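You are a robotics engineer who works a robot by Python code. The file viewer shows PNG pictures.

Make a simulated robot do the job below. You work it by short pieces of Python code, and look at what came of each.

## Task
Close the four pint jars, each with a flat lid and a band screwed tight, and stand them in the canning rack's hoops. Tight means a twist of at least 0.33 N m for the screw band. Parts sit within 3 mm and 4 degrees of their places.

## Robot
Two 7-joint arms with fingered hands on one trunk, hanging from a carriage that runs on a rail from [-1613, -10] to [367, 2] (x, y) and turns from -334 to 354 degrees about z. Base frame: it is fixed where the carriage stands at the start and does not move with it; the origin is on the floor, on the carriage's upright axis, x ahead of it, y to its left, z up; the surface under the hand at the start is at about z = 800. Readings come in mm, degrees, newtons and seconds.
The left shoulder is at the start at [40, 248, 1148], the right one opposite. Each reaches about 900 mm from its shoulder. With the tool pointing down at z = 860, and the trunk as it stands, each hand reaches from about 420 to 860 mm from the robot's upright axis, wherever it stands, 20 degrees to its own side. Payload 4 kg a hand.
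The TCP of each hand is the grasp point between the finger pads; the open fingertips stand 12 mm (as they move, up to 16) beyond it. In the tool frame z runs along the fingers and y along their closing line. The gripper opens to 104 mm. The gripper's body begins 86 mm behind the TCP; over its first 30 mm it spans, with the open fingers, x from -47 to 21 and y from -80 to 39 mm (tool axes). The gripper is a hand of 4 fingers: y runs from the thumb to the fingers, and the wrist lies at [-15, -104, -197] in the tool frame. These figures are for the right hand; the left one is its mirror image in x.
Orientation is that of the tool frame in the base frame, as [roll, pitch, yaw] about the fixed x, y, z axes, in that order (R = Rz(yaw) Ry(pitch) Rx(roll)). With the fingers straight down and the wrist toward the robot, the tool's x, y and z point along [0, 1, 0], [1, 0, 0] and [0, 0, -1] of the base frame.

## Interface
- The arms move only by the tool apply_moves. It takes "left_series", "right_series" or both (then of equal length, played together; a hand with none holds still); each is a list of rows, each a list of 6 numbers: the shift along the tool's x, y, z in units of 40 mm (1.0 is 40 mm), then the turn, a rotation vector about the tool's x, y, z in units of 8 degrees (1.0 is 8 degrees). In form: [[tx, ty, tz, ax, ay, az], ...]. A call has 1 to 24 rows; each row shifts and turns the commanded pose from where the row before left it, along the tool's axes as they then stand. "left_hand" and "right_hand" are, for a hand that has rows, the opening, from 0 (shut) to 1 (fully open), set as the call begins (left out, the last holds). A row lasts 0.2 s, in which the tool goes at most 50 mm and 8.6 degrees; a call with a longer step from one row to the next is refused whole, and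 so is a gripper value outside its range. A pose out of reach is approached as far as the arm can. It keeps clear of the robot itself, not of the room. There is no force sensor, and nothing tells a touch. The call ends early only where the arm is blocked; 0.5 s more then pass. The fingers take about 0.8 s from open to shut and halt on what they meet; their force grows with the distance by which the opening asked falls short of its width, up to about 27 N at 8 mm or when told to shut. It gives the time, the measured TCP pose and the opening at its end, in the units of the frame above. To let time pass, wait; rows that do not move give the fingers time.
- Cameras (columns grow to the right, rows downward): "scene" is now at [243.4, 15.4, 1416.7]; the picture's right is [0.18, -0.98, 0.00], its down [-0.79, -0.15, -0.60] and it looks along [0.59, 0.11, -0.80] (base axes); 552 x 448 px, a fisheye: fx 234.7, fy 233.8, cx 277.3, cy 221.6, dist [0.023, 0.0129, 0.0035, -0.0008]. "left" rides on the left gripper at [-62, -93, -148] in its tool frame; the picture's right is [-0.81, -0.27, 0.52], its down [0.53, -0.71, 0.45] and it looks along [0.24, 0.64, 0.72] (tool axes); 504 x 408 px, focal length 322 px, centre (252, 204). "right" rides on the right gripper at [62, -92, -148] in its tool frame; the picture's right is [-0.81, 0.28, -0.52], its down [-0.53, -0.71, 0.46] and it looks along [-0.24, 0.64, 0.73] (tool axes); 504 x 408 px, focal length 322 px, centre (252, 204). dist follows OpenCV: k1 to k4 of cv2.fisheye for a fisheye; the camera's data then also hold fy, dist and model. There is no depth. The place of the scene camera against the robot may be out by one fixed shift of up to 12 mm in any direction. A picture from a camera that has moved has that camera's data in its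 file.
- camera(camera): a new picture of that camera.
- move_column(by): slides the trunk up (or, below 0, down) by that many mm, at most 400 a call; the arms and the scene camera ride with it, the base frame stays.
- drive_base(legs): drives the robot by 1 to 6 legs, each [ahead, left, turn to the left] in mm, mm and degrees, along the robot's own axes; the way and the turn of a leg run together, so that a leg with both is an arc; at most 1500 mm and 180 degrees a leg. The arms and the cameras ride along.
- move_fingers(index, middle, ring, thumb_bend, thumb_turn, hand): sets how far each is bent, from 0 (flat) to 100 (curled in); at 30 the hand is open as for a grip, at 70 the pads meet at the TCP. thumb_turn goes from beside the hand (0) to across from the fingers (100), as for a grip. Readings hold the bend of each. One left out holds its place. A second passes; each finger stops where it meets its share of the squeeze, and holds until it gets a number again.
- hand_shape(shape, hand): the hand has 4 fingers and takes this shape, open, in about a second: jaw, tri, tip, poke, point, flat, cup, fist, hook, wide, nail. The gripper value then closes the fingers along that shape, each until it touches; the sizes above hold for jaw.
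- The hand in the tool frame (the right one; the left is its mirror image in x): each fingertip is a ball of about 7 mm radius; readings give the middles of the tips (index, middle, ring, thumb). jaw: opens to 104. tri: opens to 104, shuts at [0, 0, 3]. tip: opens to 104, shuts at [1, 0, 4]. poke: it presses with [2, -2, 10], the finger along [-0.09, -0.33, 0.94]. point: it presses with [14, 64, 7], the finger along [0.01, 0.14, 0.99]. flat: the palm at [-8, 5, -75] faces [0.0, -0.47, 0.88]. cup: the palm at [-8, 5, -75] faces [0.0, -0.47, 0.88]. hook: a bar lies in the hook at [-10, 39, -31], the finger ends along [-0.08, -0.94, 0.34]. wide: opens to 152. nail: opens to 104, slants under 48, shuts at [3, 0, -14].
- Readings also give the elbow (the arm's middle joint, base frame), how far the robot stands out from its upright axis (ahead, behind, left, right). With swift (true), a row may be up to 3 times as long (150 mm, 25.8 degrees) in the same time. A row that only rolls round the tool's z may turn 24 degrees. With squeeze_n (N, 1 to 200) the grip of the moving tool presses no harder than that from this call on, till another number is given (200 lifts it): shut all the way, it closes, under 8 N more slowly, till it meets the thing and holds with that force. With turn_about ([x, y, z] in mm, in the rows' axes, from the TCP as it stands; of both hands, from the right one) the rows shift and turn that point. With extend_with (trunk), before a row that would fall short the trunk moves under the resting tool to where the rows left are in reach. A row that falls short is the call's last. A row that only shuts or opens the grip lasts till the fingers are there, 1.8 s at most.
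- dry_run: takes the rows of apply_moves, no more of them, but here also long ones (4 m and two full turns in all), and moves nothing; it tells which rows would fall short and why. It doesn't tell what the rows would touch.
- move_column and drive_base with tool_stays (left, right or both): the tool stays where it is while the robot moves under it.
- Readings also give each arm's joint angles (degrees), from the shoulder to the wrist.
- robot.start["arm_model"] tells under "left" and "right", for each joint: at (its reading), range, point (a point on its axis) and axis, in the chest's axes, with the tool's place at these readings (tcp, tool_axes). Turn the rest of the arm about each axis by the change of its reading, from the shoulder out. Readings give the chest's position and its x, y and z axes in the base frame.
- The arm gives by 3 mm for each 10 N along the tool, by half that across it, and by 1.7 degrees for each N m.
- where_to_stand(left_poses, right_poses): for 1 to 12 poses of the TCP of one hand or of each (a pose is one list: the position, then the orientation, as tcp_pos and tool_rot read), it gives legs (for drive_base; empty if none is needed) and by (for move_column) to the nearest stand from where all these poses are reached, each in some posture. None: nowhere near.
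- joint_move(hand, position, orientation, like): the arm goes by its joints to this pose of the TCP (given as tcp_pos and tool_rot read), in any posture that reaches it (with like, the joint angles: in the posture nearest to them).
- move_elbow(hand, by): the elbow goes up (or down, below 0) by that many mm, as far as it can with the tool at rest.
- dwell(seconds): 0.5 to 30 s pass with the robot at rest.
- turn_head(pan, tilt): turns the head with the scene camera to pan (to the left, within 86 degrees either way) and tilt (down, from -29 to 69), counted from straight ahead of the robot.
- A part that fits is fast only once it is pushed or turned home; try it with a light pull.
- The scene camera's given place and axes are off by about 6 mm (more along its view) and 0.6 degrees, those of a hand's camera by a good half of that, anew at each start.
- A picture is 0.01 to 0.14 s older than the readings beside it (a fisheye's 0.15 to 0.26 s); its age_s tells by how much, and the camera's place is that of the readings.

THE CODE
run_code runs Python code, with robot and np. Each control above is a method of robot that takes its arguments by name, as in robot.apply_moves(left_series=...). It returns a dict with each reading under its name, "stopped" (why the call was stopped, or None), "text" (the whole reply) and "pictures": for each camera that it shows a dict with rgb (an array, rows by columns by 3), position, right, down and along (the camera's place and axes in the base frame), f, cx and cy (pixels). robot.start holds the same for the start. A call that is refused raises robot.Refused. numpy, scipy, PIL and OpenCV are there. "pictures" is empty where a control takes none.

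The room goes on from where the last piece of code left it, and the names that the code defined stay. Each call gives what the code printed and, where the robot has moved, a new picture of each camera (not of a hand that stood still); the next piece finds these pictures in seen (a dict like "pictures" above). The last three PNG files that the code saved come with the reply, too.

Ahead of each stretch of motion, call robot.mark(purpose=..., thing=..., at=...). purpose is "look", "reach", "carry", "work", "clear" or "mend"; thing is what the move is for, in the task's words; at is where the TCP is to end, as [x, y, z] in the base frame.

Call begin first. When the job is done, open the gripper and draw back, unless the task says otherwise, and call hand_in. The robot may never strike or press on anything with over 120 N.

Request:
begin()

```text
The code runs in /workdir/runs/start0.
t: 0.0
left_tcp_pos: [506.0, 366.7, 1218.8]
left_tool_rot: [180.0, 0.1, 90.0]
left_grip_width: 103.7
left_shape: jaw
left_bend: [30.0, 30.0, 30.0, 30.0, 97.0]
left_fingertips: [[-6.2, 58.0, 3.6], [10.6, 59.2, 3.5], [28.5, 59.5, -0.2], [0.2, -58.6, 1.8]]
left_joint angles: [85.5, 62.3, -38.8, 103.0, 74.8, -106.2, 30.2]
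left_elbow: [211.1, 525.8, 1161.3]
right_tcp_pos: [589.4, -41.4, 1139.9]
right_tool_rot: [179.8, 0.1, 89.9]
right_grip_width: 103.4
right_shape: jaw
right_bend: [30.0, 30.0, 30.0, 30.0, 97.0]
right_fingertips: [[5.3, 57.6, 3.5], [-11.2, 59.4, 3.7], [-27.7, 58.2, 0.3], [-0.1, -59.5, 2.0]]
right_joint angles: [98.4, 23.6, -71.4, 90.8, -116.2, 96.0, -118.4]
right_elbow: [344.9, -349.1, 1208.8]
trunk travel left (down, up): [-350.0, 413.0]
robot x, y, heading: [-4.0, -0.9, 0.1]
stands out: [664.0, 94.0, 606.0, 427.0]
chest position: [-0.4, -0.5, 1148.5]
chest axes: [[1.0, 0.0, 0.0], [0.0, 1.0, 0.0], [0.0, 0.0, 1.0]]
head pan, tilt: [10.5, 53.1]
at 0 s; pictures: scene, right, left
```

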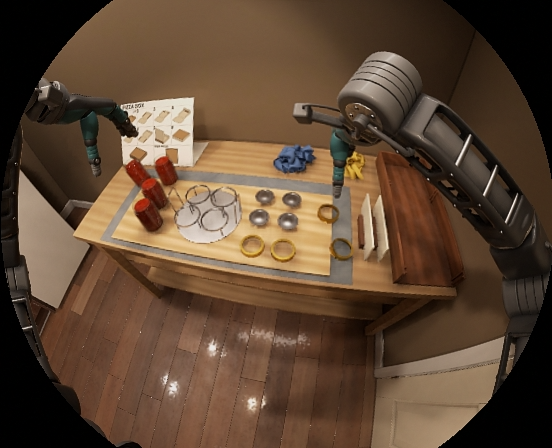

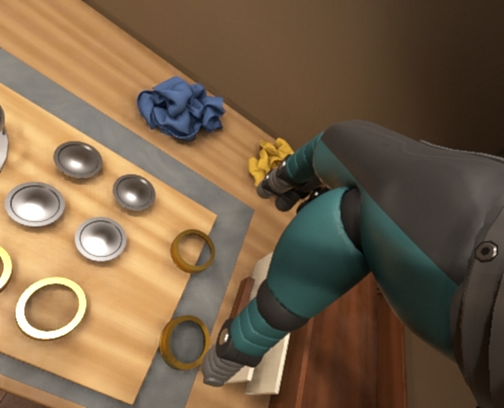

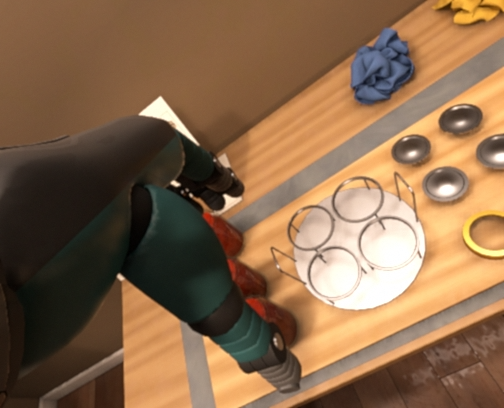

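```python
import cv2, json
from PIL import Image
print(robot.start.keys())
for k,v in robot.start.items():
    if k not in('pictures','text'): print(k, v)
P0=robot.start['pictures']
for c,p in P0.items():
    print(c,{k:v for k,v in p.items() if k!='rgb'})
def crop(p,box,s,name):
    im=Image.fromarray(np.asarray(p['rgb']).astype(np.uint8)).crop(box)
    im=im.resize((im.width*s,im.height*s),Image.BICUBIC); im.save(name)
crop(P0['scene'],(100,130,400,290),5,'a.png')
crop(P0['right'],(0,100,300,408),4,'b.png')
crop(P0['left'],(170,80,504,400),4,'c.png')
```

```text
dict_keys(['stopped', 'text', 't', 'left_tcp_pos', 'left_tool_rot', 'left_grip_width', 'left_shape', 'left_bend', 'left_fingertips', 'left_joint angles', 'left_elbow', 'right_tcp_pos', 'right_tool_rot', 'right_grip_width', 'right_shape', 'right_bend', 'right_fingertips', 'right_joint angles', 'right_elbow', 'trunk travel left (down, up)', 'robot x, y, heading', 'stands out', 'chest position', 'chest axes', 'head pan, tilt', 'pictures', 'arm_model'])
stopped None
t 0.0
left_tcp_pos [506.0, 366.7, 1218.8]
left_tool_rot [180.0, 0.1, 90.0]
left_grip_width 103.7
left_shape jaw
left_bend [30.0, 30.0, 30.0, 30.0, 97.0]
left_fingertips [[-6.2, 58.0, 3.6], [10.6, 59.2, 3.5], [28.5, 59.5, -0.2], [0.2, -58.6, 1.8]]
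left_joint angles [85.5, 62.3, -38.8, 103.0, 74.8, -106.2, 30.2]
left_elbow [211.1, 525.8, 1161.3]
right_tcp_pos [589.4, -41.4, 1139.9]
right_tool_rot [179.8, 0.1, 89.9]
right_grip_width 103.4
right_shape jaw
right_bend [30.0, 30.0, 30.0, 30.0, 97.0]
right_fingertips [[5.3, 57.6, 3.5], [-11.2, 59.4, 3.7], [-27.7, 58.2, 0.3], [-0.1, -59.5, 2.0]]
right_joint angles [98.4, 23.6, -71.4, 90.8, -116.2, 96.0, -118.4]
right_elbow [344.9, -349.1, 1208.8]
trunk travel left (down, up) [-350.0, 413.0]
robot x, y, heading [-4.0, -0.9, 0.1]
stands out [664.0, 94.0, 606.0, 427.0]
chest position [-0.4, -0.5, 1148.5]
chest axes [[1.0, 0.0, 0.0], [0.0, 1.0, 0.0], [0.0, 0.0, 1.0]]
head pan, tilt [10.5, 53.1]
arm_model {'left': {'at': [85.45, 62.32, -38.8, 102.98, 74.83, -106.2, 30.23], 'range': [[-66.0, 170.0], [-23.0, 147.0], [-147.0, 147.0], [2.0, 144.0], [-164.0, 164.0], [-115.0, 115.0], [-172.0, 172.0]], 'point': [[40.0, 176.5, 0.0], [40.0, 248.3, 0.0], [85.1, 334.5, -3.6], [209.2, 526.6, 10.6], [283.0, 496.9, 95.8], [401.4, 381.5, 268.5], [434.4, 381.5, 224.6]], 'axis': [[0.0, -1.0, 0.0], [0.0793, 0.0, 0.9969], [-0.4631, -0.8855, 0.0368], [0.6383, -0.3621, -0.6793], [-0.4951, 0.4826, -0.7225], [-0.4018, -0.8644, -0.3021], [-0.6015, 0.0005, 0.7988]], 'slides': [False, False, False, False, False, False, False], 'tcp': [505.7, 366.4, 71.3], 'tool_axes': [[-0.0005, 1.0, -0.001], [1.0, 0.0005, -0.0003], [-0.0003, -0.001, -1.0]]}, 'right': {'at': [98.39, 23.56, -71.44, 90.77, -116.16, 95.97, -118.37], 'range': [[-66.0, 170.0], [-23.0, 147.0], [-147.0, 147.0], [2.0, 144.0], [-164.0, 164.0], [-115.0, 115.0], [-172.0, 172.0]], 'point': [[40.0, -176.5, 0.0], [40.0, -248.3, 0.0], [128.3, -287.2, 13.0], [344.3, -351.2, 54.8], [407.9, -264.8, 100.5], [483.5, -55.8, 188.6], [516.6, -55.9, 144.7]],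 'axis': [[0.0, -1.0, 0.0], [0.146, 0.0, -0.9893], [0.9068, -0.3997, 0.1338], [-0.2642, -0.2917, 0.9193], [0.3161, 0.8743, 0.3683], [-0.7013, 0.4768, -0.5299], [0.6026, -0.0007, -0.7981]], 'slides': [False, False, False, False, False, False, False], 'tcp': [588.1, -40.9, -8.6], 'tool_axes': [[0.0019, 1.0, 0.0005], [1.0, -0.0019, 0.0009], [0.0009, 0.0005, -1.0]]}}
scene {'position': array([ 243.4,   15.4, 1416.7]), 'right': array([ 0.1821, -0.9833,  0.    ]), 'down': array([-0.7861, -0.1456, -0.6007]), 'along': array([ 0.5907,  0.1094, -0.7995]), 'f': 234.7, 'cx': 277.3, 'cy': 221.6, 'fy': 233.8, 'dist': array([ 0.023 ,  0.0129,  0.0035, -0.0008]), 'model': 'fisheye', 'age_s': 0.23}
right {'position': array([ 495.8,   21.7, 1286.1]), 'right': array([ 0.2721, -0.8109,  0.5181]), 'down': array([-0.7126, -0.5316, -0.4578]), 'along': array([ 0.6467, -0.2446, -0.7225]), 'f': 321.7, 'cx': 252.0, 'cy': 204.0, 'age_s': 0.106}
left {'position': array([ 412.3,  303.8, 1365.9]), 'right': array([-0.2747, -0.8111, -0.5165]), 'down': array([-0.7136,  0.5319, -0.4559]), 'along': array([ 0.6445,  0.2433, -0.7248]), 'f': 321.7, 'cx': 252.0, 'cy': 204.0, 'age_s': 0.119}
at 0 s; pictures: a.png, b.png, c.png
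```

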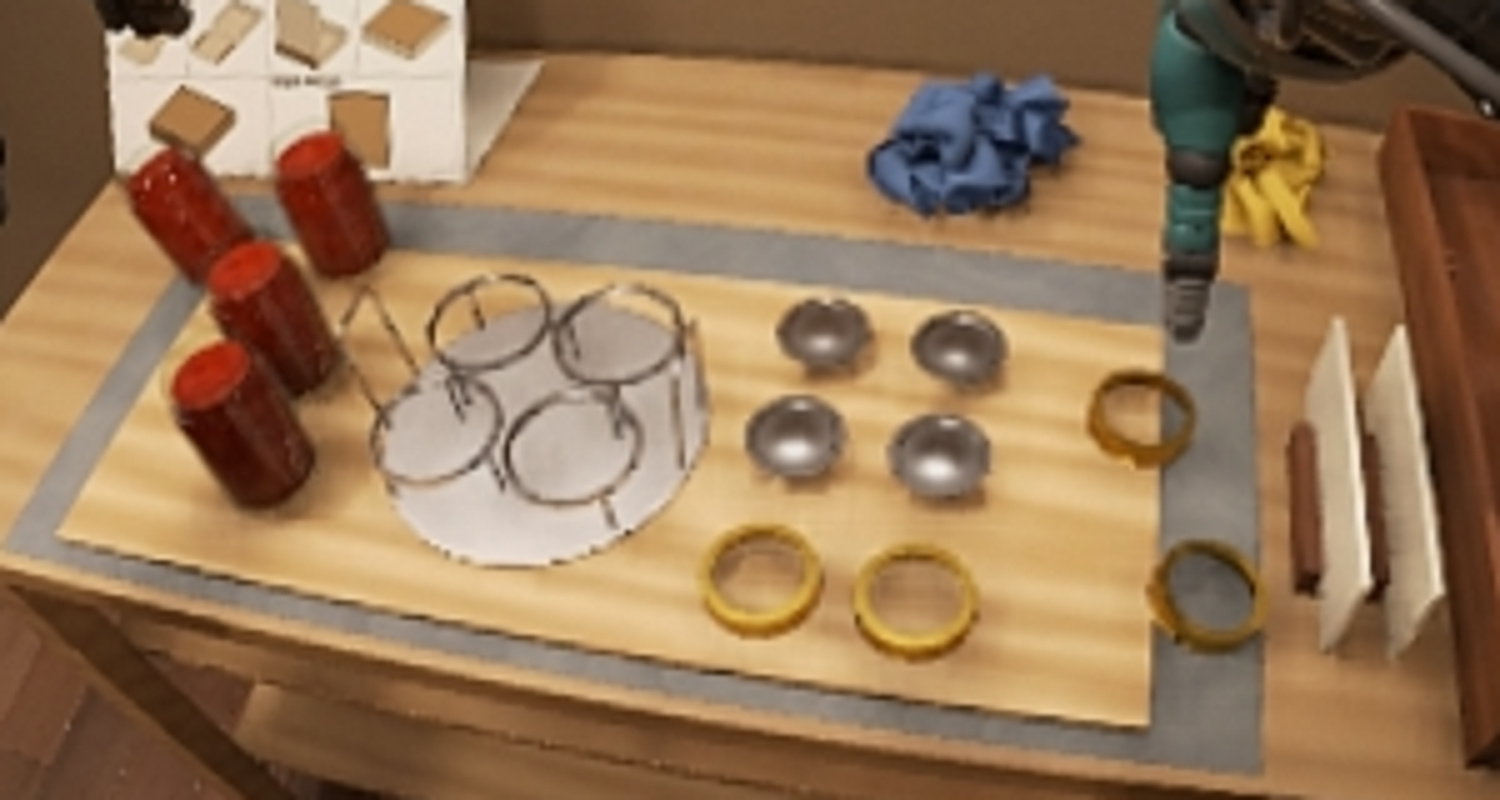

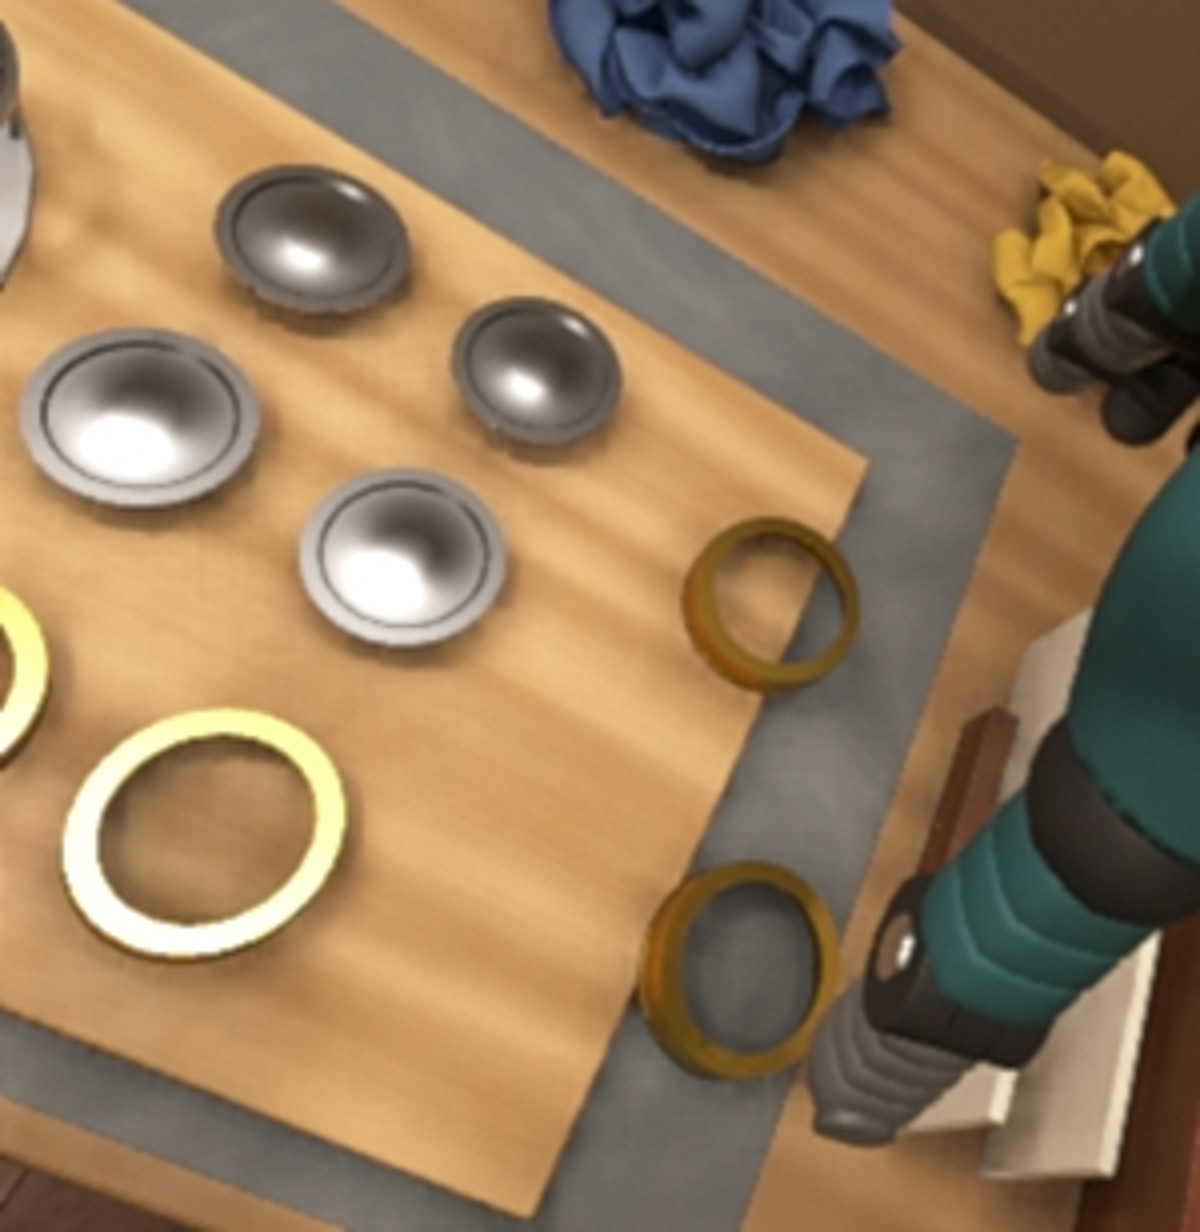

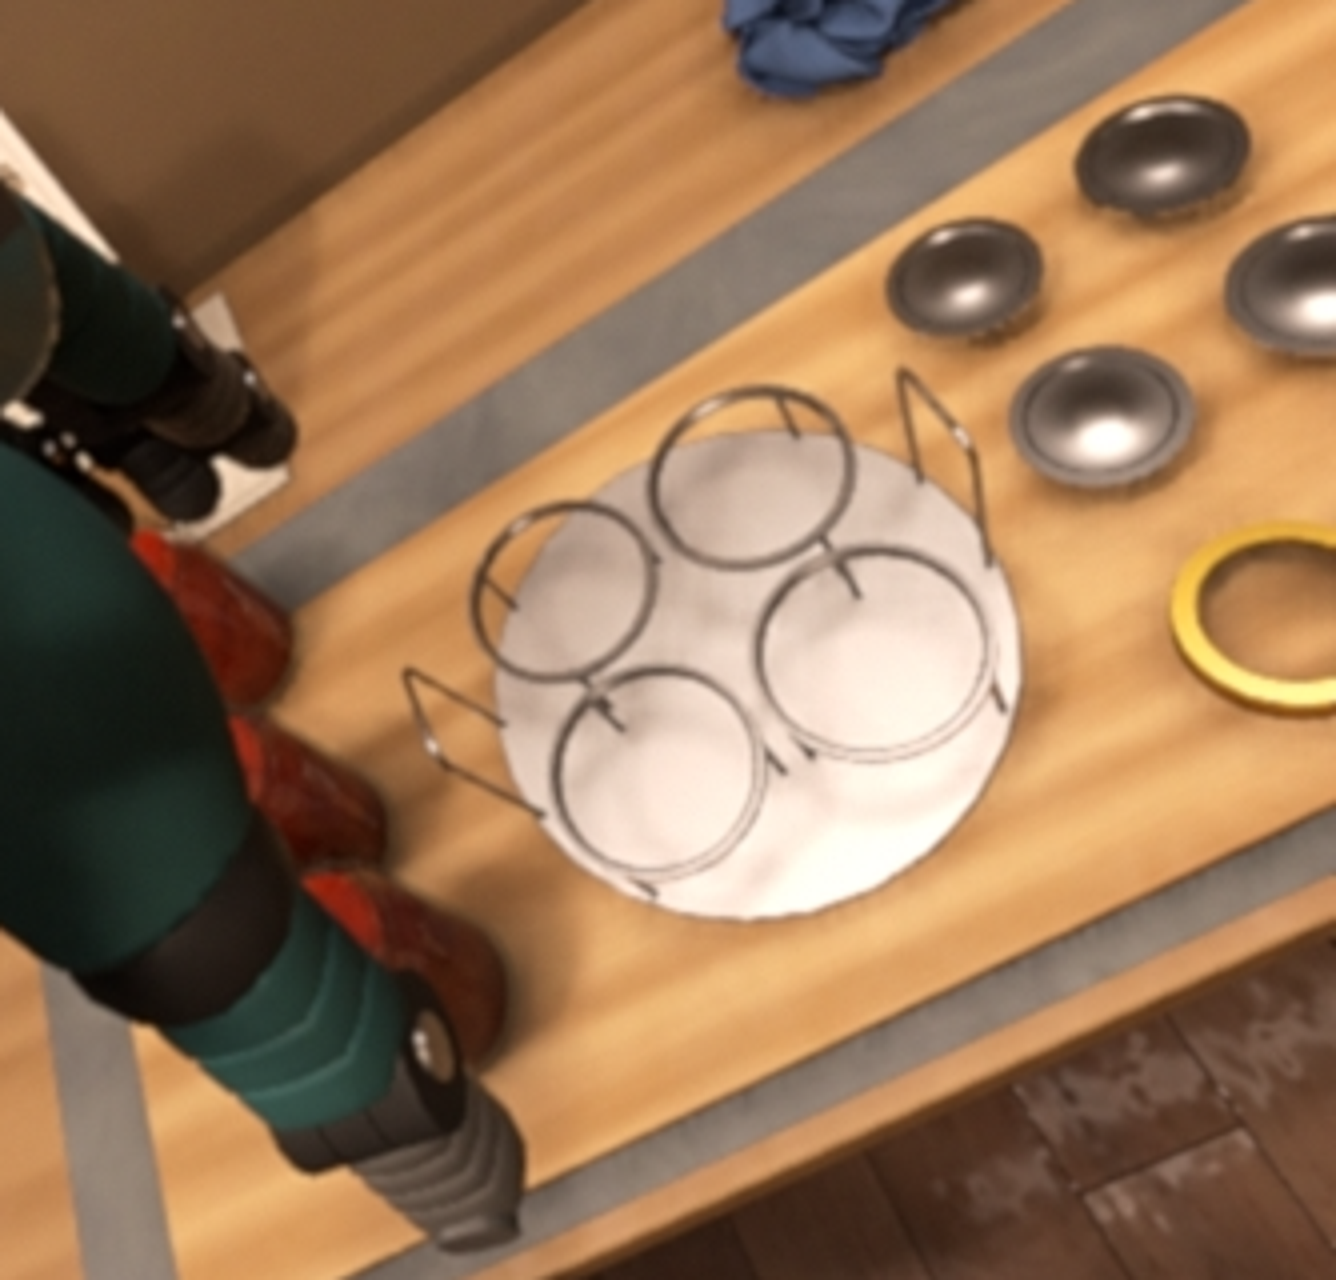

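```python
from scipy.spatial.transform import Rotation as Rot
from scipy.optimize import least_squares
np.set_printoptions(precision=1,suppress=True,linewidth=150)
def Rc(p): return np.array([p['right'],p['down'],p['along']],float)
def ray(p,u,v):
    if p.get('model')=='fisheye':
        K=np.array([[p['f'],0,p['cx']],[0,p['fy'],p['cy']],[0,0,1.]])
        x,y=cv2.fisheye.undistortPoints(np.array([[[u,v]]],float),K,np.array(p['dist'],float)).ravel()
    else: x,y=(u-p['cx'])/p['f'],(v-p['cy'])/p['f']
    d=Rc(p).T@np.array([x,y,1.]); return np.array(p['position'],float),d/np.linalg.norm(d)
def proj(p,X):
    X=np.atleast_2d(np.array(X,float)); c=(X-p['position'])@Rc(p).T
    if p.get('model')=='fisheye':
        r=np.hypot(c[:,0],c[:,1]); th=np.arctan2(r,c[:,2]); k=p['dist']
        td=th*(1+k[0]*th**2+k[1]*th**4+k[2]*th**6+k[3]*th**8)
        return np.stack([p['f']*td*c[:,0]/r+p['cx'],p['fy']*td*c[:,1]/r+p['cy']],1)
    return np.stack([p['f']*c[:,0]/c[:,2]+p['cx'],p['f']*c[:,1]/c[:,2]+p['cy']],1)
def onz(p,u,v,z):
    o,d=ray(p,u,v); return o+d*(z-o[2])/d[2]
def tri(obs):
    A=np.zeros((3,3));b=np.zeros(3);rs=[ray(*o) for o in obs]
    for o,d in rs:
        M=np.eye(3)-np.outer(d,d);A+=M;b+=M@o
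    X=np.linalg.solve(A,b)
    return X,[round(float(np.linalg.norm(np.cross(X-o,d))),1) for o,d in rs]
S,Rr,L=P0['scene'],P0['right'],P0['left']
def s(u,v): return (S,100+(u+.5)/5-.5,130+(v+.5)/5-.5)
def r(u,v): return (Rr,(u+.5)/4-.5,100+(v+.5)/4-.5)
def l(u,v): return (L,170+(u+.5)/4-.5,80+(v+.5)/4-.5)
print('lid FL',tri([s(825,333),r(312,238),l(965,278)]),tri([r(312,238),l(965,278)]))
print('lid FR',tri([s(959,346),r(536,370),l(1163,153)]),tri([r(536,370),l(1163,153)]))
print('lid NL',tri([s(796,436),r(140,417),l(1102,417)]),tri([r(140,417),l(1102,417)]))
print('lid NR',tri([s(940,455),r(402,556)]))
print('band2',tri([s(915,595),r(205,832)]))
print('band3',tri([s(1142,410),r(778,597)]))
print('band4',tri([s(1212,590),r(752,968)]))
print('board corner far',tri([s(1165,328),r(870,462)]))
print('board corner near',tri([s(1148,725),r(533,1216)]))
print('mat corner',tri([s(1250,287),r(1018,440)]))
for n,a,b in [('FL',s(490,320),l(565,590)),('FR',s(620,335),l(752,477)),('NL',s(436,428),l(660,770)),('NR',s(573,447),l(876,652))]:
    print('hoop',n,tri([a,b]))
print('handleL',tri([s(370,288),l(408,670)]),tri([s(340,338),l(437,765)]))
print('handleR',tri([s(694,318),l(903,370)]))
for u,v in [(212,372),(245,266),(312,155),(158,172)]:
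    print([onz(*s(u,v),z) for z in (900,920)])
# averaged pictures
def avg(cam,n=8):
    ps=[robot.camera(camera=cam)['pictures'][cam] for i in range(n)]
    p=dict(ps[-1]); p['rgb']=np.mean([q['rgb'] for q in ps],0); return p
A0={c:avg(c) for c in ('scene','left','right')}
crop(A0['scene'],(110,145,250,250),10,'a.png')
crop(A0['scene'],(230,175,370,275),10,'b.png')
print({k:v for k,v in A0['scene'].items() if k!='rgb'})
```

```text
lid FL (array([789.3, 156.7, 822.1]), [6.0, 2.9, 3.2]) (array([791.5, 154.5, 822.8]), [0.4, 0.4])
lid FR (array([786.7,  62.3, 828.6]), [5.5, 3.4, 2.4]) (array([790.4,  59.4, 826.2]), [0.5, 0.5])
lid NL (array([695. , 155.6, 820.9]), [4.6, 2.8, 1.9]) (array([696.9, 153.6, 820. ]), [0.2, 0.2])
lid NR (array([704.2,  63.2, 806.6]), [3.3, 3.3])
band2 (array([594. ,  61.1, 811.4]), [3.2, 3.2])
band3 (array([758.3, -65.8, 820. ]), [4.2, 4.2])
band4 (array([ 626.4, -116.6,  817.3]), [3.7, 3.7])
board corner far (array([851.1, -80.3, 807.2]), [3.6, 3.6])
board corner near (array([536.9, -85.3, 803.3]), [3.4, 3.4])
mat corner (array([ 914.4, -146.5,  803.6]), [4.1, 4.1])
hoop FL (array([734.5, 385.2, 852.8]), [4.3, 4.3])
hoop FR (array([734.3, 287.1, 854. ]), [4.0, 4.0])
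hoop NL (array([637.6, 384.8, 850.4]), [3.3, 3.3])
hoop NR (array([636.4, 285.7, 853.9]), [2.5, 2.5])
handleL (array([713.2, 457.3, 895.9]), [4.5, 4.5]) (array([671.2, 463.3, 887.9]), [3.2, 3.2])
handleR (array([706.1, 219.4, 909.8]), [3.0, 3.0])
[array([615.6, 536.3, 900. ]), array([601.2, 516.1, 920. ])]
[array([712.3, 568.3, 900. ]), array([694.1, 546.9, 920. ])]
[array([836.5, 581.4, 900. ]), array([813.5, 559.5, 920. ])]
[array([806.6, 725.3, 900. ]), array([784.8, 697.8, 920. ])]
{'position': array([ 243.4,   15.4, 1416.7]), 'right': array([ 0.2, -1. ,  0. ]), 'down': array([-0.8, -0.1, -0.6]), 'along': array([ 0.6,  0.1, -0.8]), 'f': 234.7, 'cx': 277.3, 'cy': 221.6, 'fy': 233.8, 'dist': array([ 0.,  0.,  0., -0.]), 'model': 'fisheye', 'age_s': 0.23}
at 0 s; pictures: a.png, b.png
```

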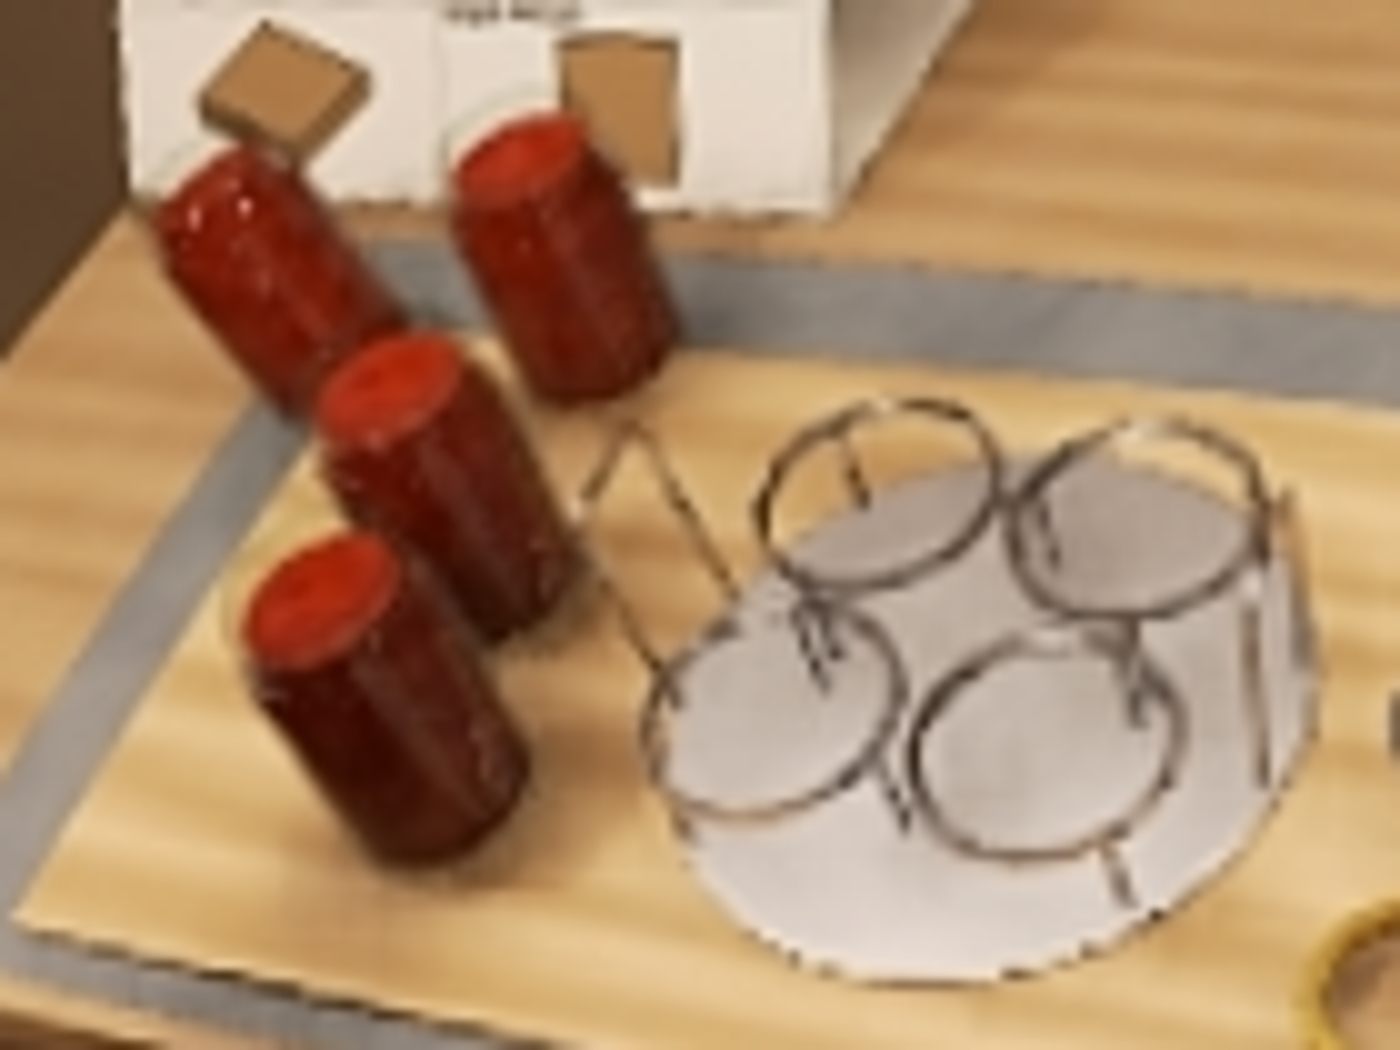

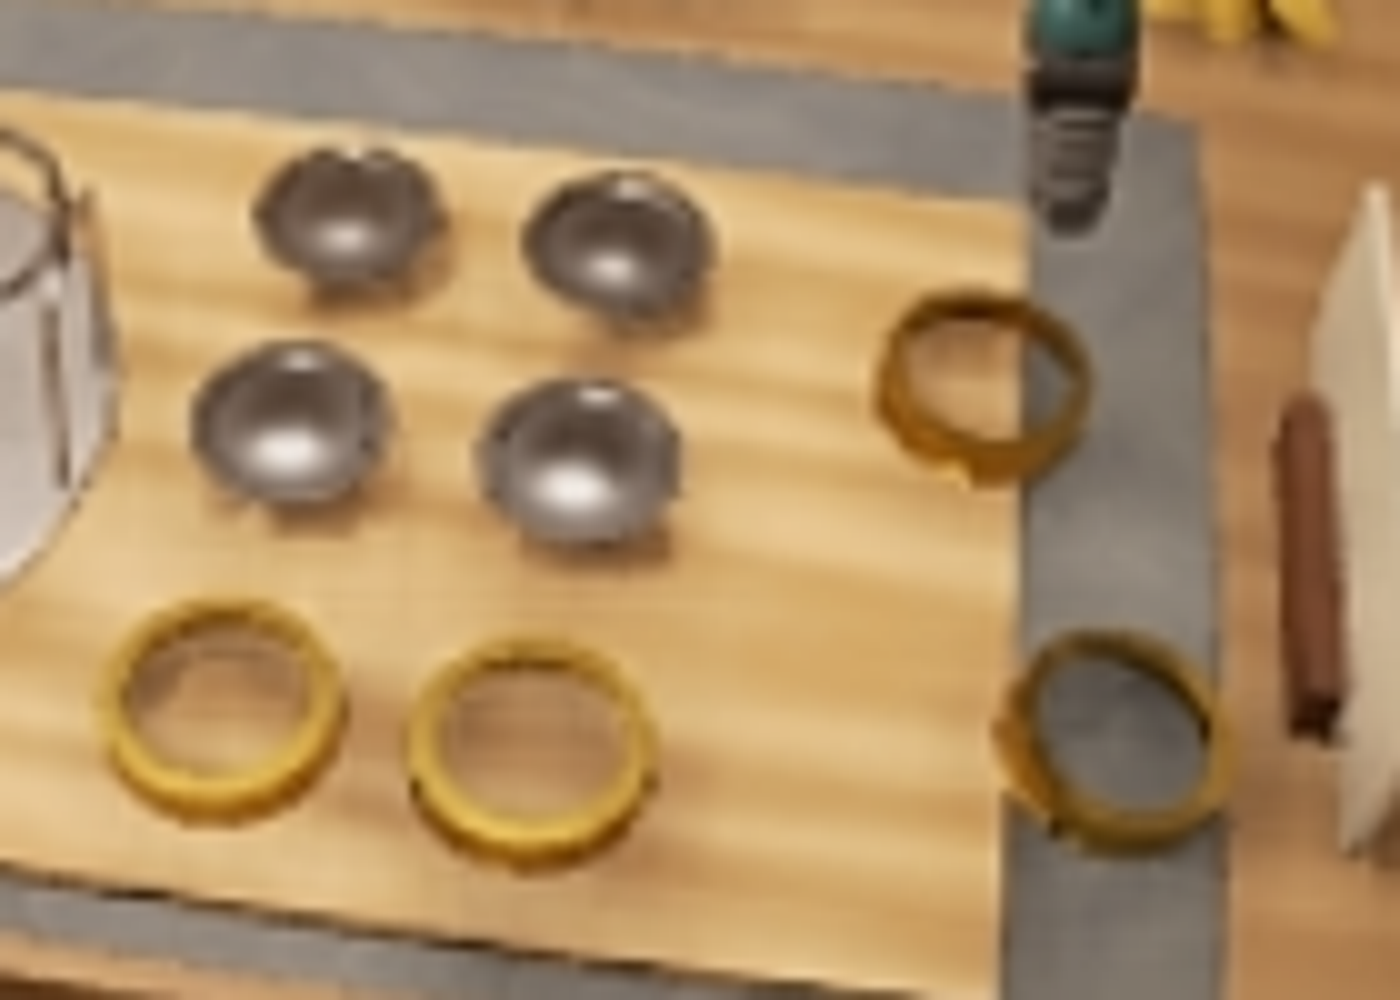

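```python
AM=robot.start['arm_model']
def rodr(a,t):
    K=np.array([[0,-a[2],a[1]],[a[2],0,-a[0]],[-a[1],a[0],0]]); return np.eye(3)+np.sin(t)*K+(1-np.cos(t))*K@K
MD={}
for h in AM:
    m=AM[h]; ax=np.array(m['axis'],float); ax/=np.linalg.norm(ax,axis=1)[:,None]
    MD[h]=dict(at=np.array(m['at']),rng=np.array(m['range']),pt=np.array(m['point']),ax=ax,tcp=np.array(m['tcp']),R=Rot.from_matrix(np.array(m['tool_axes']).T).as_matrix())
def fk(h,q):
    m=MD[h];R=np.eye(3);t=np.zeros(3);pts=[];axs=[]
    for i in range(7):
        pts.append(R@m['pt'][i]+t);axs.append(R@m['ax'][i])
        Ri=rodr(m['ax'][i],np.radians(q[i]-m['at'][i]));ti=m['pt'][i]-Ri@m['pt'][i]
        t=R@ti+t;R=R@Ri
    return R@m['tcp']+t,R@m['R'],np.array(pts),np.array(axs)
def Rz(a): return Rot.from_euler('z',a,degrees=True).as_matrix()
def eul(e): return Rot.from_euler('xyz',e,degrees=True).as_matrix()
def toe(R): return Rot.from_matrix(R).as_euler('xyz',degrees=True)
def Rdown(a): return Rz(a)@eul([180,0,90])   # a: heading of tool y
def Rside(hd,tilt):
    z=np.array([np.cos(np.radians(tilt)),0,-np.sin(np.radians(tilt))]);y=np.array([0,1.,0]);x=np.cross(y,z)
    return Rz(hd)@np.stack([x,y,z],1)
def ik(h,p,R,q0,st=(0,0,1148.5),n=40,margin=3):
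    m=MD[h];Rb=Rz(st[1]);c=np.array([st[0],0,st[2]]);p=Rb.T@(np.array(p,float)-c);R=Rb.T@R
    q=np.array(q0,float);lo=m['rng'][:,0]+margin;hi=m['rng'][:,1]-margin;mid=(lo+hi)/2;half=(hi-lo)/2
    for it in range(n):
        P,Q,pts,axs=fk(h,q)
        e=np.r_[(p-P)/200,Rot.from_matrix(R@Q.T).as_rotvec()]
        if it>3 and np.linalg.norm(e)<2e-3: break
        J=np.vstack([np.cross(axs,P-pts).T/200,axs.T])
        u=(q-mid)/half; w=1/(1+20*np.abs(u)**12)
        Jw=J*w; Ji=(w[:,None])*(Jw.T@np.linalg.inv(Jw@Jw.T+1e-3*np.eye(6)))
        dq=Ji@e
        if it<n-10:
            g=-0.15*u**5; dq+=g-Ji@(J@g)
        mx=np.abs(dq).max()
        if mx>0.3:dq*=0.3/mx
        q=np.clip(q+np.degrees(dq),lo,hi)
    P,Q,pts,axs=fk(h,q)
    return q,np.linalg.norm(p-P),np.degrees(Rot.from_matrix(R@Q.T).magnitude()),pts@Rb.T+c
def yawrange(p,st):
    out=[]
    q0,_,_,_=ik('right',p,Rdown(0),MD['right']['at'],st,80)
    for sg in (1,-1):
        q=q0;a=0
        while abs(a)<400:
            q2,e,ea,pts=ik('right',p,Rdown(a+sg*10),q,st)
            if e>1.5 or ea>1:break
            q=q2;a+=sg*10
        out.append(a)
    return out
for W in [(560,0,915),(545,230,915),(600,-20,915)]:
  for st in [(0,0,1148),(0,0,1300),(100,0,1148),(100,0,1300),(100,15,1250),(200,0,1148),(200,20,1300),(200,0,1300)]:
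    print(W,st,yawrange(W,st))
for u,v in [(75,235),(160,262),(260,282),(456,293),(97,237),(113,238),(330,274),(196,140),(380,155),(122,165),(194,166)]:
    print((u,v),onz(S,u,v,800))
```

```text
(560, 0, 915) (0, 0, 1148) [50, -130]
(560, 0, 915) (0, 0, 1300) [50, -110]
(560, 0, 915) (100, 0, 1148) [60, -290]
(560, 0, 915) (100, 0, 1300) [70, -280]
(560, 0, 915) (100, 15, 1250) [80, -270]
(560, 0, 915) (200, 0, 1148) [80, -400]
(560, 0, 915) (200, 20, 1300) [20, -300]
(560, 0, 915) (200, 0, 1300) [80, -300]
(545, 230, 915) (0, 0, 1148) [60, 0]
(545, 230, 915) (0, 0, 1300) [60, 0]
(545, 230, 915) (100, 0, 1148) [70, -10]
(545, 230, 915) (100, 0, 1300) [70, -10]
(545, 230, 915) (100, 15, 1250) [80, -60]
(545, 230, 915) (200, 0, 1148) [80, 0]
(545, 230, 915) (200, 20, 1300) [100, -400]
(545, 230, 915) (200, 0, 1300) [90, -10]
(600, -20, 915) (0, 0, 1148) [50, -110]
(600, -20, 915) (0, 0, 1300) [50, -90]
(600, -20, 915) (100, 0, 1148) [60, -290]
(600, -20, 915) (100, 0, 1300) [60, -290]
(600, -20, 915) (100, 15, 1250) [70, -280]
(600, -20, 915) (200, 0, 1148) [70, -280]
(600, -20, 915) (200, 20, 1300) [20, -300]
(600, -20, 915) (200, 0, 1300) [80, -310]
(75, 235) [482.9 892.8 800. ]
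(160, 262) [474.5 434.1 800. ]
(260, 282) [481.  108.8 800. ]
(456, 293) [ 520.  -518.6  800. ]
(97, 237) [502. 760. 800.]
(113, 238) [515.6 676.7 800. ]
(330, 274) [539.8 -84.6 800. ]
(196, 140) [1125.3  588.8  800. ]
(380, 155) [1172.1 -302.1  800. ]
(122, 165) [905.  919.8 800. ]
(194, 166) [928.9 506.5 800. ]
at 0 s; pictures: none, as the robot has not moved
```

```python
import itertools,time
J={'1':(608,525),'2':(703,557),'3':(825,570),'4':(795,710)}
H={'FL':(734,385),'FR':(734,287),'NL':(637,385),'NR':(636,286)}
qL0=np.array([40,30,-10,80,0,0,0.])
def okL(p,hd,st,tilt=18):
    q,e,ea,pts=ik('left',p,Rside(hd,tilt),qL0,st,80); return e<1.5 and ea<1,q,pts
t0=time.time()
for st in [(150,10,1200),(200,10,1200),(200,10,1260),(200,20,1200),(250,10,1230),(250,20,1230),(250,15,1280)]:
    print(st,'yaw W1',yawrange((555,-45,912),st),'W2',yawrange((570,165,912),st))
    print('  jars',[[hd for hd in (-45,-30,-15,0,15,30) if okL((*J[k],858),hd,st)[0]] for k in J])
    print('  W',[[hd for hd in (-90,-75,-60,-45,-30) if okL((*w,858),hd,st)[0]] for w in ((555,-45),(570,165))])
    print('  hoops',[[a for a in (-90,-45,0,45,90) if ik('right',(*H[k],975),Rdown(a),MD['right']['at'],st,60)[1]<1.5] for k in H])
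print(time.time()-t0)
st=(200,15,1230)
for p,hd in [((*J['1'],858),0),((*J['2'],858),-15),((*J['3'],858),-15),((*J['4'],858),0),((555,-45,858),-60),((570,165,858),-45),((570,165,858),-60)]:
    o,q,pts=okL(p,hd,st);print(p,hd,o,q,pts[3],pts[5])
```

```text
(150, 10, 1200) yaw W1 [70, -270] W2 [80, -400]
  jars [[-45, -30, -15, 0, 15, 30], [-45, -30, -15, 0, 15, 30], [-45, -30, -15, 0, 15, 30], [-15, 0, 15, 30]]
  W [[-90, -75, -60, -45, -30], [-90, -75, -60, -45, -30]]
  hoops [[], [0, 45], [], [0, 45]]
(200, 10, 1200) yaw W1 [0, 0] W2 [120, -400]
  jars [[-45, -30, -15, 0, 15, 30], [-45, -30, -15, 0, 15, 30], [-45, -30, -15, 0, 15, 30], [-30, -15, 0, 15, 30]]
  W [[-90, -75, -60, -45, -30], [-90, -75, -60, -45, -30]]
  hoops [[], [0, 45], [45], [0, 45]]
(200, 10, 1260) yaw W1 [0, -310] W2 [90, -400]
  jars [[-45, -30, -15, 0, 15, 30], [-45, -30, -15, 0, 15, 30], [-45, -30, -15, 0, 15, 30], [-15, 0, 15, 30]]
  W [[-90, -75, -60, -45, -30], [-90, -75, -60, -45, -30]]
  hoops [[], [0, 45], [45], [0, 45]]
(200, 20, 1200) yaw W1 [0, 0] W2 [90, -400]
  jars [[-45, -30, -15, 0, 15, 30], [-45, -30, -15, 0, 15, 30], [-45, -30, -15, 0, 15, 30], [-15, 0, 15, 30]]
  W [[-90, -75, -60, -45, -30], [-90, -75, -60, -45, -30]]
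  hoops [[45], [-45, 0, 45], [45], [-45, 0, 45]]
(250, 10, 1230) yaw W1 [0, 0] W2 [130, -400]
  jars [[-45, -30, -15, 0, 15, 30], [-45, -30, -15, 0, 15, 30], [-45, -30, -15, 0, 15, 30], [-30, -15, 0, 15, 30]]
  W [[-90, -75, -60, -45, -30], [-90, -75, -60, -45, -30]]
  hoops [[], [0, 45], [45], [0, 45]]
(250, 20, 1230) yaw W1 [0, 0] W2 [100, -400]
  jars [[-45, -30, -15, 0, 15, 30], [-45, -30, -15, 0, 15, 30], [-45, -30, -15, 0, 15, 30], [-15, 0, 15, 30]]
  W [[-90, -75, -60, -45, -30], [-90, -75, -60, -45, -30]]
  hoops [[45], [-45, 0, 45], [45, 90], [-45, 0, 45, 90]]
(250, 15, 1280) yaw W1 [0, 0] W2 [100, -400]
  jars [[-45, -30, -15, 0, 15, 30], [-45, -30, -15, 0, 15, 30], [-45, -30, -15, 0, 15, 30], [-15, 0, 15, 30]]
  W [[-90, -75, -60, -45, -30], [-90, -75, -60, -45, -30]]
  hoops [[45], [0, 45], [45], [0, 45, 90]]
16.183343410491943
(608, 525, 858) 0 True [-14.9  -4.5  19.  109.8 -11.2 -19.   91.2] [124.9 221.1 909.2] [415.8 420.7 904.7]
(703, 557, 858) -15 True [  4.4   0.2  25.4  90.3  40.3 -25.2  35.4] [221.4 277.5 908.7] [490.4 505.9 904.6]
(825, 570, 858) -15 True [ 25.7   1.4  23.8  63.2  38.7 -17.8  29.3] [329.5 313.  950.4] [612.4 518.9 904.7]
(795, 710, 858) 0 True [35.7  8.4 33.9 46.9 36.4 -9.1 27.8] [357.3 365.7 986.3] [602.8 605.6 904.7]
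(555, -45, 858) -60 True [-32.8  -3.  -36.  114.1   3.2 -13.6  54.2] [ 34.7 176.3 945. ] [368.6  69.3 904.7]
(570, 165, 858) -45 True [-36.2   2.6 -13.2 123.4  31.4 -14.9  40.6] [ 10.7 214.5 950.5] [360.4 227.1 904.7]
(570, 165, 858) -60 True [-28.5  16.8 -13.  120.9  59.  -21.6  25.7] [ 33.3 302.3 940.9] [383.6 279.3 904.7]
at 0 s; pictures: none, as the robot has not moved
```

```python
for u,v in [(375,335),(375,380),(374,440),(55,322),(90,268)]:
    print((u,v),onz(S,u,v,0))
LID={'NL':(697,154),'NR':(697,60),'FL':(791,154),'FR':(790,60)}
BAND={'1':(595,155),'2':(594,61),'3':(758,-66),'4':(626,-117)}
def okR(p,a,st):
    best=None
    for q0 in (MD['right']['at'],[60,40,-60,110,-100,90,-90],[20,30,-30,110,-90,60,-90]):
        q,e,ea,pts=ik('right',p,Rdown(a),q0,st,60)
        if e<1.5 and ea<1: return True,q,pts
    return False,q,pts
for st in [(200,25,1230),(230,28,1230),(230,28,1180),(250,25,1260)]:
    print(st,'yaw W',yawrange((530,220,912),st))
    print('  jars',[[hd for hd in (-30,-15,0,15,30) if okL((*J[k],858),hd,st)[0]] for k in J])
    print('  hoops',[[a for a in (-45,0,45,90) if okR((*H[k],975),a,st)[0]] for k in H])
    print('  lids',[[a for a in (-45,0,45,90,135) if okR((*LID[k],826),a,st)[0]] for k in LID])
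    print('  bands',[[a for a in (-45,0,45,90,135) if okR((*BAND[k],812),a,st)[0]] for k in BAND])
st=(230,28,1230)
for k in BAND:
    for a in (0,45,90):
        o,q,pts=okR((*BAND[k],812),a,st);print(k,a,o,q,pts[3])
```

```text
(375, 335) [ 544.5 -535.1    0. ]
(375, 380) [ 267.7 -551.5    0. ]
(374, 440) [ -89.  -584.3    0. ]
(55, 322) [  34.3 1703.2    0. ]
(90, 268) [ 555.5 1604.3    0. ]
(200, 25, 1230) yaw W [100, -400]
  jars [[-30, -15, 0, 15, 30], [-30, -15, 0, 15, 30], [-30, -15, 0, 15, 30], [0, 15]]
  hoops [[0, 45], [-45, 0, 45], [0, 45], [-45, 0, 45, 90]]
  lids [[-45, 0, 45], [-45, 0, 45], [-45, 0, 45], [-45, 0, 45]]
  bands [[-45, 0, 45, 90], [-45, 0, 90], [-45, 0, 45], [-45, 45]]
(230, 28, 1230) yaw W [110, -400]
  jars [[-30, -15, 0, 15, 30], [-30, -15, 0, 15, 30], [-30, -15, 0, 15, 30], [0, 15]]
  hoops [[0, 45], [-45, 0, 45], [0, 45, 90], [-45, 0, 45, 90]]
  lids [[-45, 0, 45, 90], [-45, 0, 45], [-45, 0, 45], [-45, 0, 45]]
  bands [[-45, 0, 45, 90], [-45, 0, 90], [-45, 0, 45], [-45, 90]]
(230, 28, 1180) yaw W [110, -400]
  jars [[-30, -15, 0, 15, 30], [-30, -15, 0, 15, 30], [-30, -15, 0, 15, 30], [-15, 0, 15, 30]]
  hoops [[0, 45], [-45, 0, 45], [0, 45, 90], [-45, 0, 45, 90]]
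  lids [[-45, 0, 45, 90], [-45, 0, 45], [-45, 0, 45], [-45, 0, 45]]
  bands [[-45, 0, 45, 90], [-45, 0, 45, 90], [-45, 0, 45], [90]]
(250, 25, 1260) yaw W [130, -390]
  jars [[-30, -15, 0, 15, 30], [-30, -15, 0, 15, 30], [-30, -15, 0, 15, 30], [-15, 0, 15, 30]]
  hoops [[0, 45], [-45, 0, 45], [0, 45, 90], [-45, 0, 45, 90]]
  lids [[-45, 0, 45, 90], [-45, 0, 45, 90], [-45, 0, 45], [-45, 0, 45]]
  bands [[-45, 0, 45, 90], [-45, 0, 90], [-45, 0, 45], [-45, 45]]
1 0 True [  83.9   14.  -121.8  114.1 -136.    90.7  -39.1] [ 687.2  -98.3 1179.9]
1 45 True [  91.1   24.5 -131.   122.4 -156.3   62.3  -69.5] [ 704.6 -157.3 1215.9]
1 90 True [  79.    41.5 -115.8  117.3 -137.8   32.6 -142.7] [ 697.3 -252.7 1166.9]
2 0 True [  85.    27.2 -128.5  128.9 -145.    92.3  -35.5] [ 703.4 -173.  1184.7]
2 45 False [  90.7   41.6 -135.2  133.8 -161.    62.6  -75.2] [ 702.5 -255.7 1211.4]
2 90 True [  80.5   58.4 -121.8  127.8 -141.6   28.8 -148.6] [ 670.2 -344.8 1182.4]
3 0 True [  87.8   64.6 -128.3  124.5 -156.3   68.6  -65.7] [ 656.2 -374.6 1204.9]
3 45 True [   7.8   74.4  -39.7  121.2 -144.    41.  -141.2] [ 559.5 -453.9 1128.1]
3 90 False [ 105.6   69.7 -144.   115.8 -123.1   11.7 -169. ] [ 637.9 -401.8 1240.8]
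4 0 False [  91.7   66.3 -144.   141.  -161.    81.5  -52.4] [ 648.3 -387.  1209.4]
4 45 False [  93.4   97.4 -142.4  140.1 -161.    35.8 -121.6] [ 515.  -496.8 1204.2]
4 90 True [ -41.4  113.1  -13.4  130.2 -146.2   -0.4 -153.5] [ 613.5 -418.5 1300.6]
at 0 s; pictures: none, as the robot has not moved
```

```python
def show(r,keys=('t','stopped','left_tcp_pos','left_tool_rot','left_grip_width','left_joint angles','left_elbow','right_tcp_pos','right_tool_rot','right_grip_width','right_joint angles','right_elbow')):
    for k in keys: print(k,r.get(k))
robot.mark(purpose='reach',thing='pint jar',at=[510,557,1300])
r1=robot.move_column(by=80)
print(r1['text'])
r1=robot.drive_base(legs=[[222,-53,27]])
print(r1['text'])
r1=robot.turn_head(pan=5,tilt=66)
print(r1['text'])
A1={c:avg(c) for c in ('scene','left','right')}
for c,p in A1.items(): print(c,{k:(v.tolist() if hasattr(v,'tolist') else v) for k,v in p.items() if k!='rgb'})
```

```text
t: 1.6
left_tcp_pos: [505.8, 367.1, 1299.5]
left_tool_rot: [180.0, 0.0, 90.0]
left_grip_width: 103.7
left_shape: jaw
left_bend: [30.0, 30.0, 30.0, 30.0, 97.0]
left_fingertips: [[-6.2, 58.0, 3.6], [10.6, 59.2, 3.5], [28.5, 59.5, -0.2], [0.2, -58.6, 1.8]]
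left_joint angles: [86.3, 62.4, -39.6, 102.7, 75.1, -106.1, 30.3]
left_elbow: [211.3, 527.6, 1236.2]
right_tcp_pos: [588.9, -42.2, 1218.8]
right_tool_rot: [179.9, 0.1, 89.9]
right_grip_width: 103.4
right_shape: jaw
right_bend: [30.0, 30.0, 30.0, 30.0, 97.0]
right_fingertips: [[5.3, 57.6, 3.5], [-11.2, 59.4, 3.7], [-27.7, 58.2, 0.3], [-0.1, -59.5, 2.0]]
right_joint angles: [98.7, 23.5, -71.6, 90.5, -115.9, 96.0, -118.5]
right_elbow: [345.1, -349.2, 1279.8]
trunk travel left (down, up): [-430.0, 333.0]
robot x, y, heading: [-4.0, -0.9, 0.1]
stands out: [664.0, 94.0, 606.0, 427.0]
chest position: [-1.0, -0.7, 1225.2]
chest axes: [[1.0, 0.0, 0.0], [0.0, 1.0, 0.0], [0.0, 0.0, 1.0]]
head pan, tilt: [10.5, 53.1]
t: 3.6
left_tcp_pos: [509.4, 558.5, 1299.1]
left_tool_rot: [179.9, 0.1, 116.9]
left_grip_width: 103.7
left_shape: jaw
left_bend: [30.0, 30.0, 30.0, 30.0, 97.0]
left_fingertips: [[-6.2, 58.0, 3.6], [10.6, 59.2, 3.5], [28.5, 59.5, -0.2], [0.2, -58.6, 1.8]]
left_joint angles: [86.3, 62.4, -39.6, 102.7, 75.1, -106.2, 30.3]
left_elbow: [171.4, 564.8, 1239.8]
right_tcp_pos: [766.2, 231.9, 1220.6]
right_tool_rot: [179.9, 0.0, 116.8]
right_grip_width: 103.8
right_shape: jaw
right_bend: [30.0, 30.0, 30.0, 30.0, 97.0]
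right_fingertips: [[5.3, 57.6, 3.5], [-11.2, 59.4, 3.7], [-27.7, 58.2, 0.3], [-0.1, -59.5, 2.0]]
right_joint angles: [98.8, 23.5, -71.5, 90.5, -115.9, 96.0, -118.5]
right_elbow: [687.3, -157.5, 1284.5]
trunk travel left (down, up): [-428.0, 335.0]
robot x, y, heading: [223.9, 2.2, 27.0]
stands out: [665.0, 94.0, 606.0, 426.0]
chest position: [223.6, 0.3, 1226.5]
chest axes: [[0.8918, 0.4525, 0.0004], [-0.4525, 0.8918, 0.0001], [-0.0003, -0.0002, 1.0]]
head pan, tilt: [10.5, 53.1]
t: 4.8
left_tcp_pos: [509.6, 558.3, 1298.9]
left_tool_rot: [180.0, 0.1, 117.1]
left_grip_width: 103.7
left_shape: jaw
left_bend: [30.0, 30.0, 30.0, 30.0, 97.0]
left_fingertips: [[-6.2, 58.0, 3.6], [10.6, 59.2, 3.5], [28.5, 59.5, -0.2], [0.2, -58.6, 1.8]]
left_joint angles: [86.3, 62.3, -39.6, 102.7, 75.1, -106.2, 30.3]
left_elbow: [171.4, 564.8, 1239.8]
right_tcp_pos: [766.6, 231.7, 1220.3]
right_tool_rot: [179.9, 0.0, 116.8]
right_grip_width: 103.8
right_shape: jaw
right_bend: [30.0, 30.0, 30.0, 30.0, 97.0]
right_fingertips: [[5.3, 57.6, 3.5], [-11.2, 59.4, 3.7], [-27.7, 58.2, 0.3], [-0.1, -59.5, 2.0]]
right_joint angles: [98.8, 23.5, -71.5, 90.5, -115.9, 96.0, -118.5]
right_elbow: [689.7, -156.5, 1283.3]
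trunk travel left (down, up): [-428.0, 335.0]
robot x, y, heading: [225.4, 4.2, 26.8]
stands out: [664.0, 94.0, 606.0, 427.0]
chest position: [224.0, 0.0, 1226.5]
chest axes: [[0.8916, 0.4529, 0.0], [-0.4529, 0.8916, 0.0], [0.0, 0.0, 1.0]]
head pan, tilt: [5.0, 66.0]
scene {'position': [423.6, 109.1, 1477.1], 'right': [0.5294, -0.8484, 0.0], 'down': [-0.775, -0.4837, -0.4068], 'along': [0.3451, 0.2153, -0.9135], 'f': 234.7, 'cx': 277.3, 'cy': 221.6, 'fy': 233.8, 'dist': [0.023, 0.0129, 0.0035, -0.0008], 'model': 'fisheye', 'age_s': 0.229}
left {'position': [454.1, 459.4, 1446.7], 'right': [0.1224, -0.8481, -0.5155], 'down': [-0.8776, 0.1501, -0.4552], 'along': [0.4633, 0.5082, -0.7259], 'f': 321.7, 'cx': 252.0, 'cy': 204.0, 'age_s': 0.118}
right {'position': [657.9, 244.3, 1365.7], 'right': [0.6103, -0.6004, 0.5168], 'down': [-0.3962, -0.7963, -0.4572], 'along': [0.686, 0.0742, -0.7238], 'f': 321.7, 'cx': 252.0, 'cy': 204.0, 'age_s': 0.105}
at 5 s; pictures: scene, right, left
```

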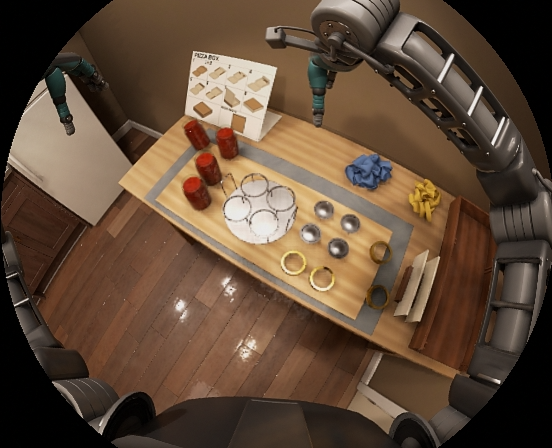

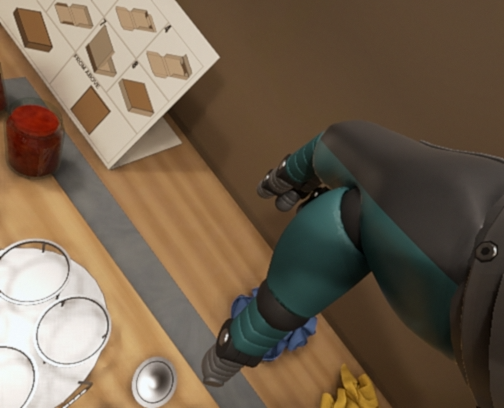

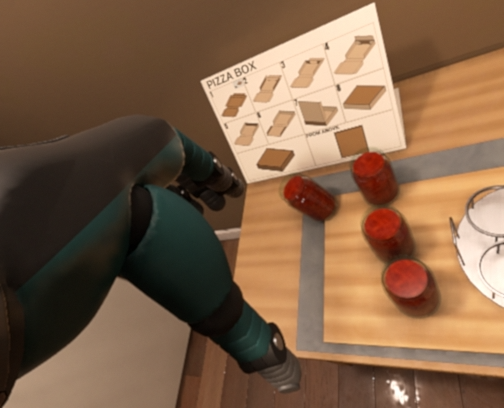

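```python
crop(A1['left'],(270,140,504,370),6,'a.png')
crop(A1['scene'],(150,110,420,340),5,'b.png')
crop(A1['right'],(0,80,200,408),4,'c.png')
```

```text
at 5 s; pictures: a.png, b.png, c.png
```

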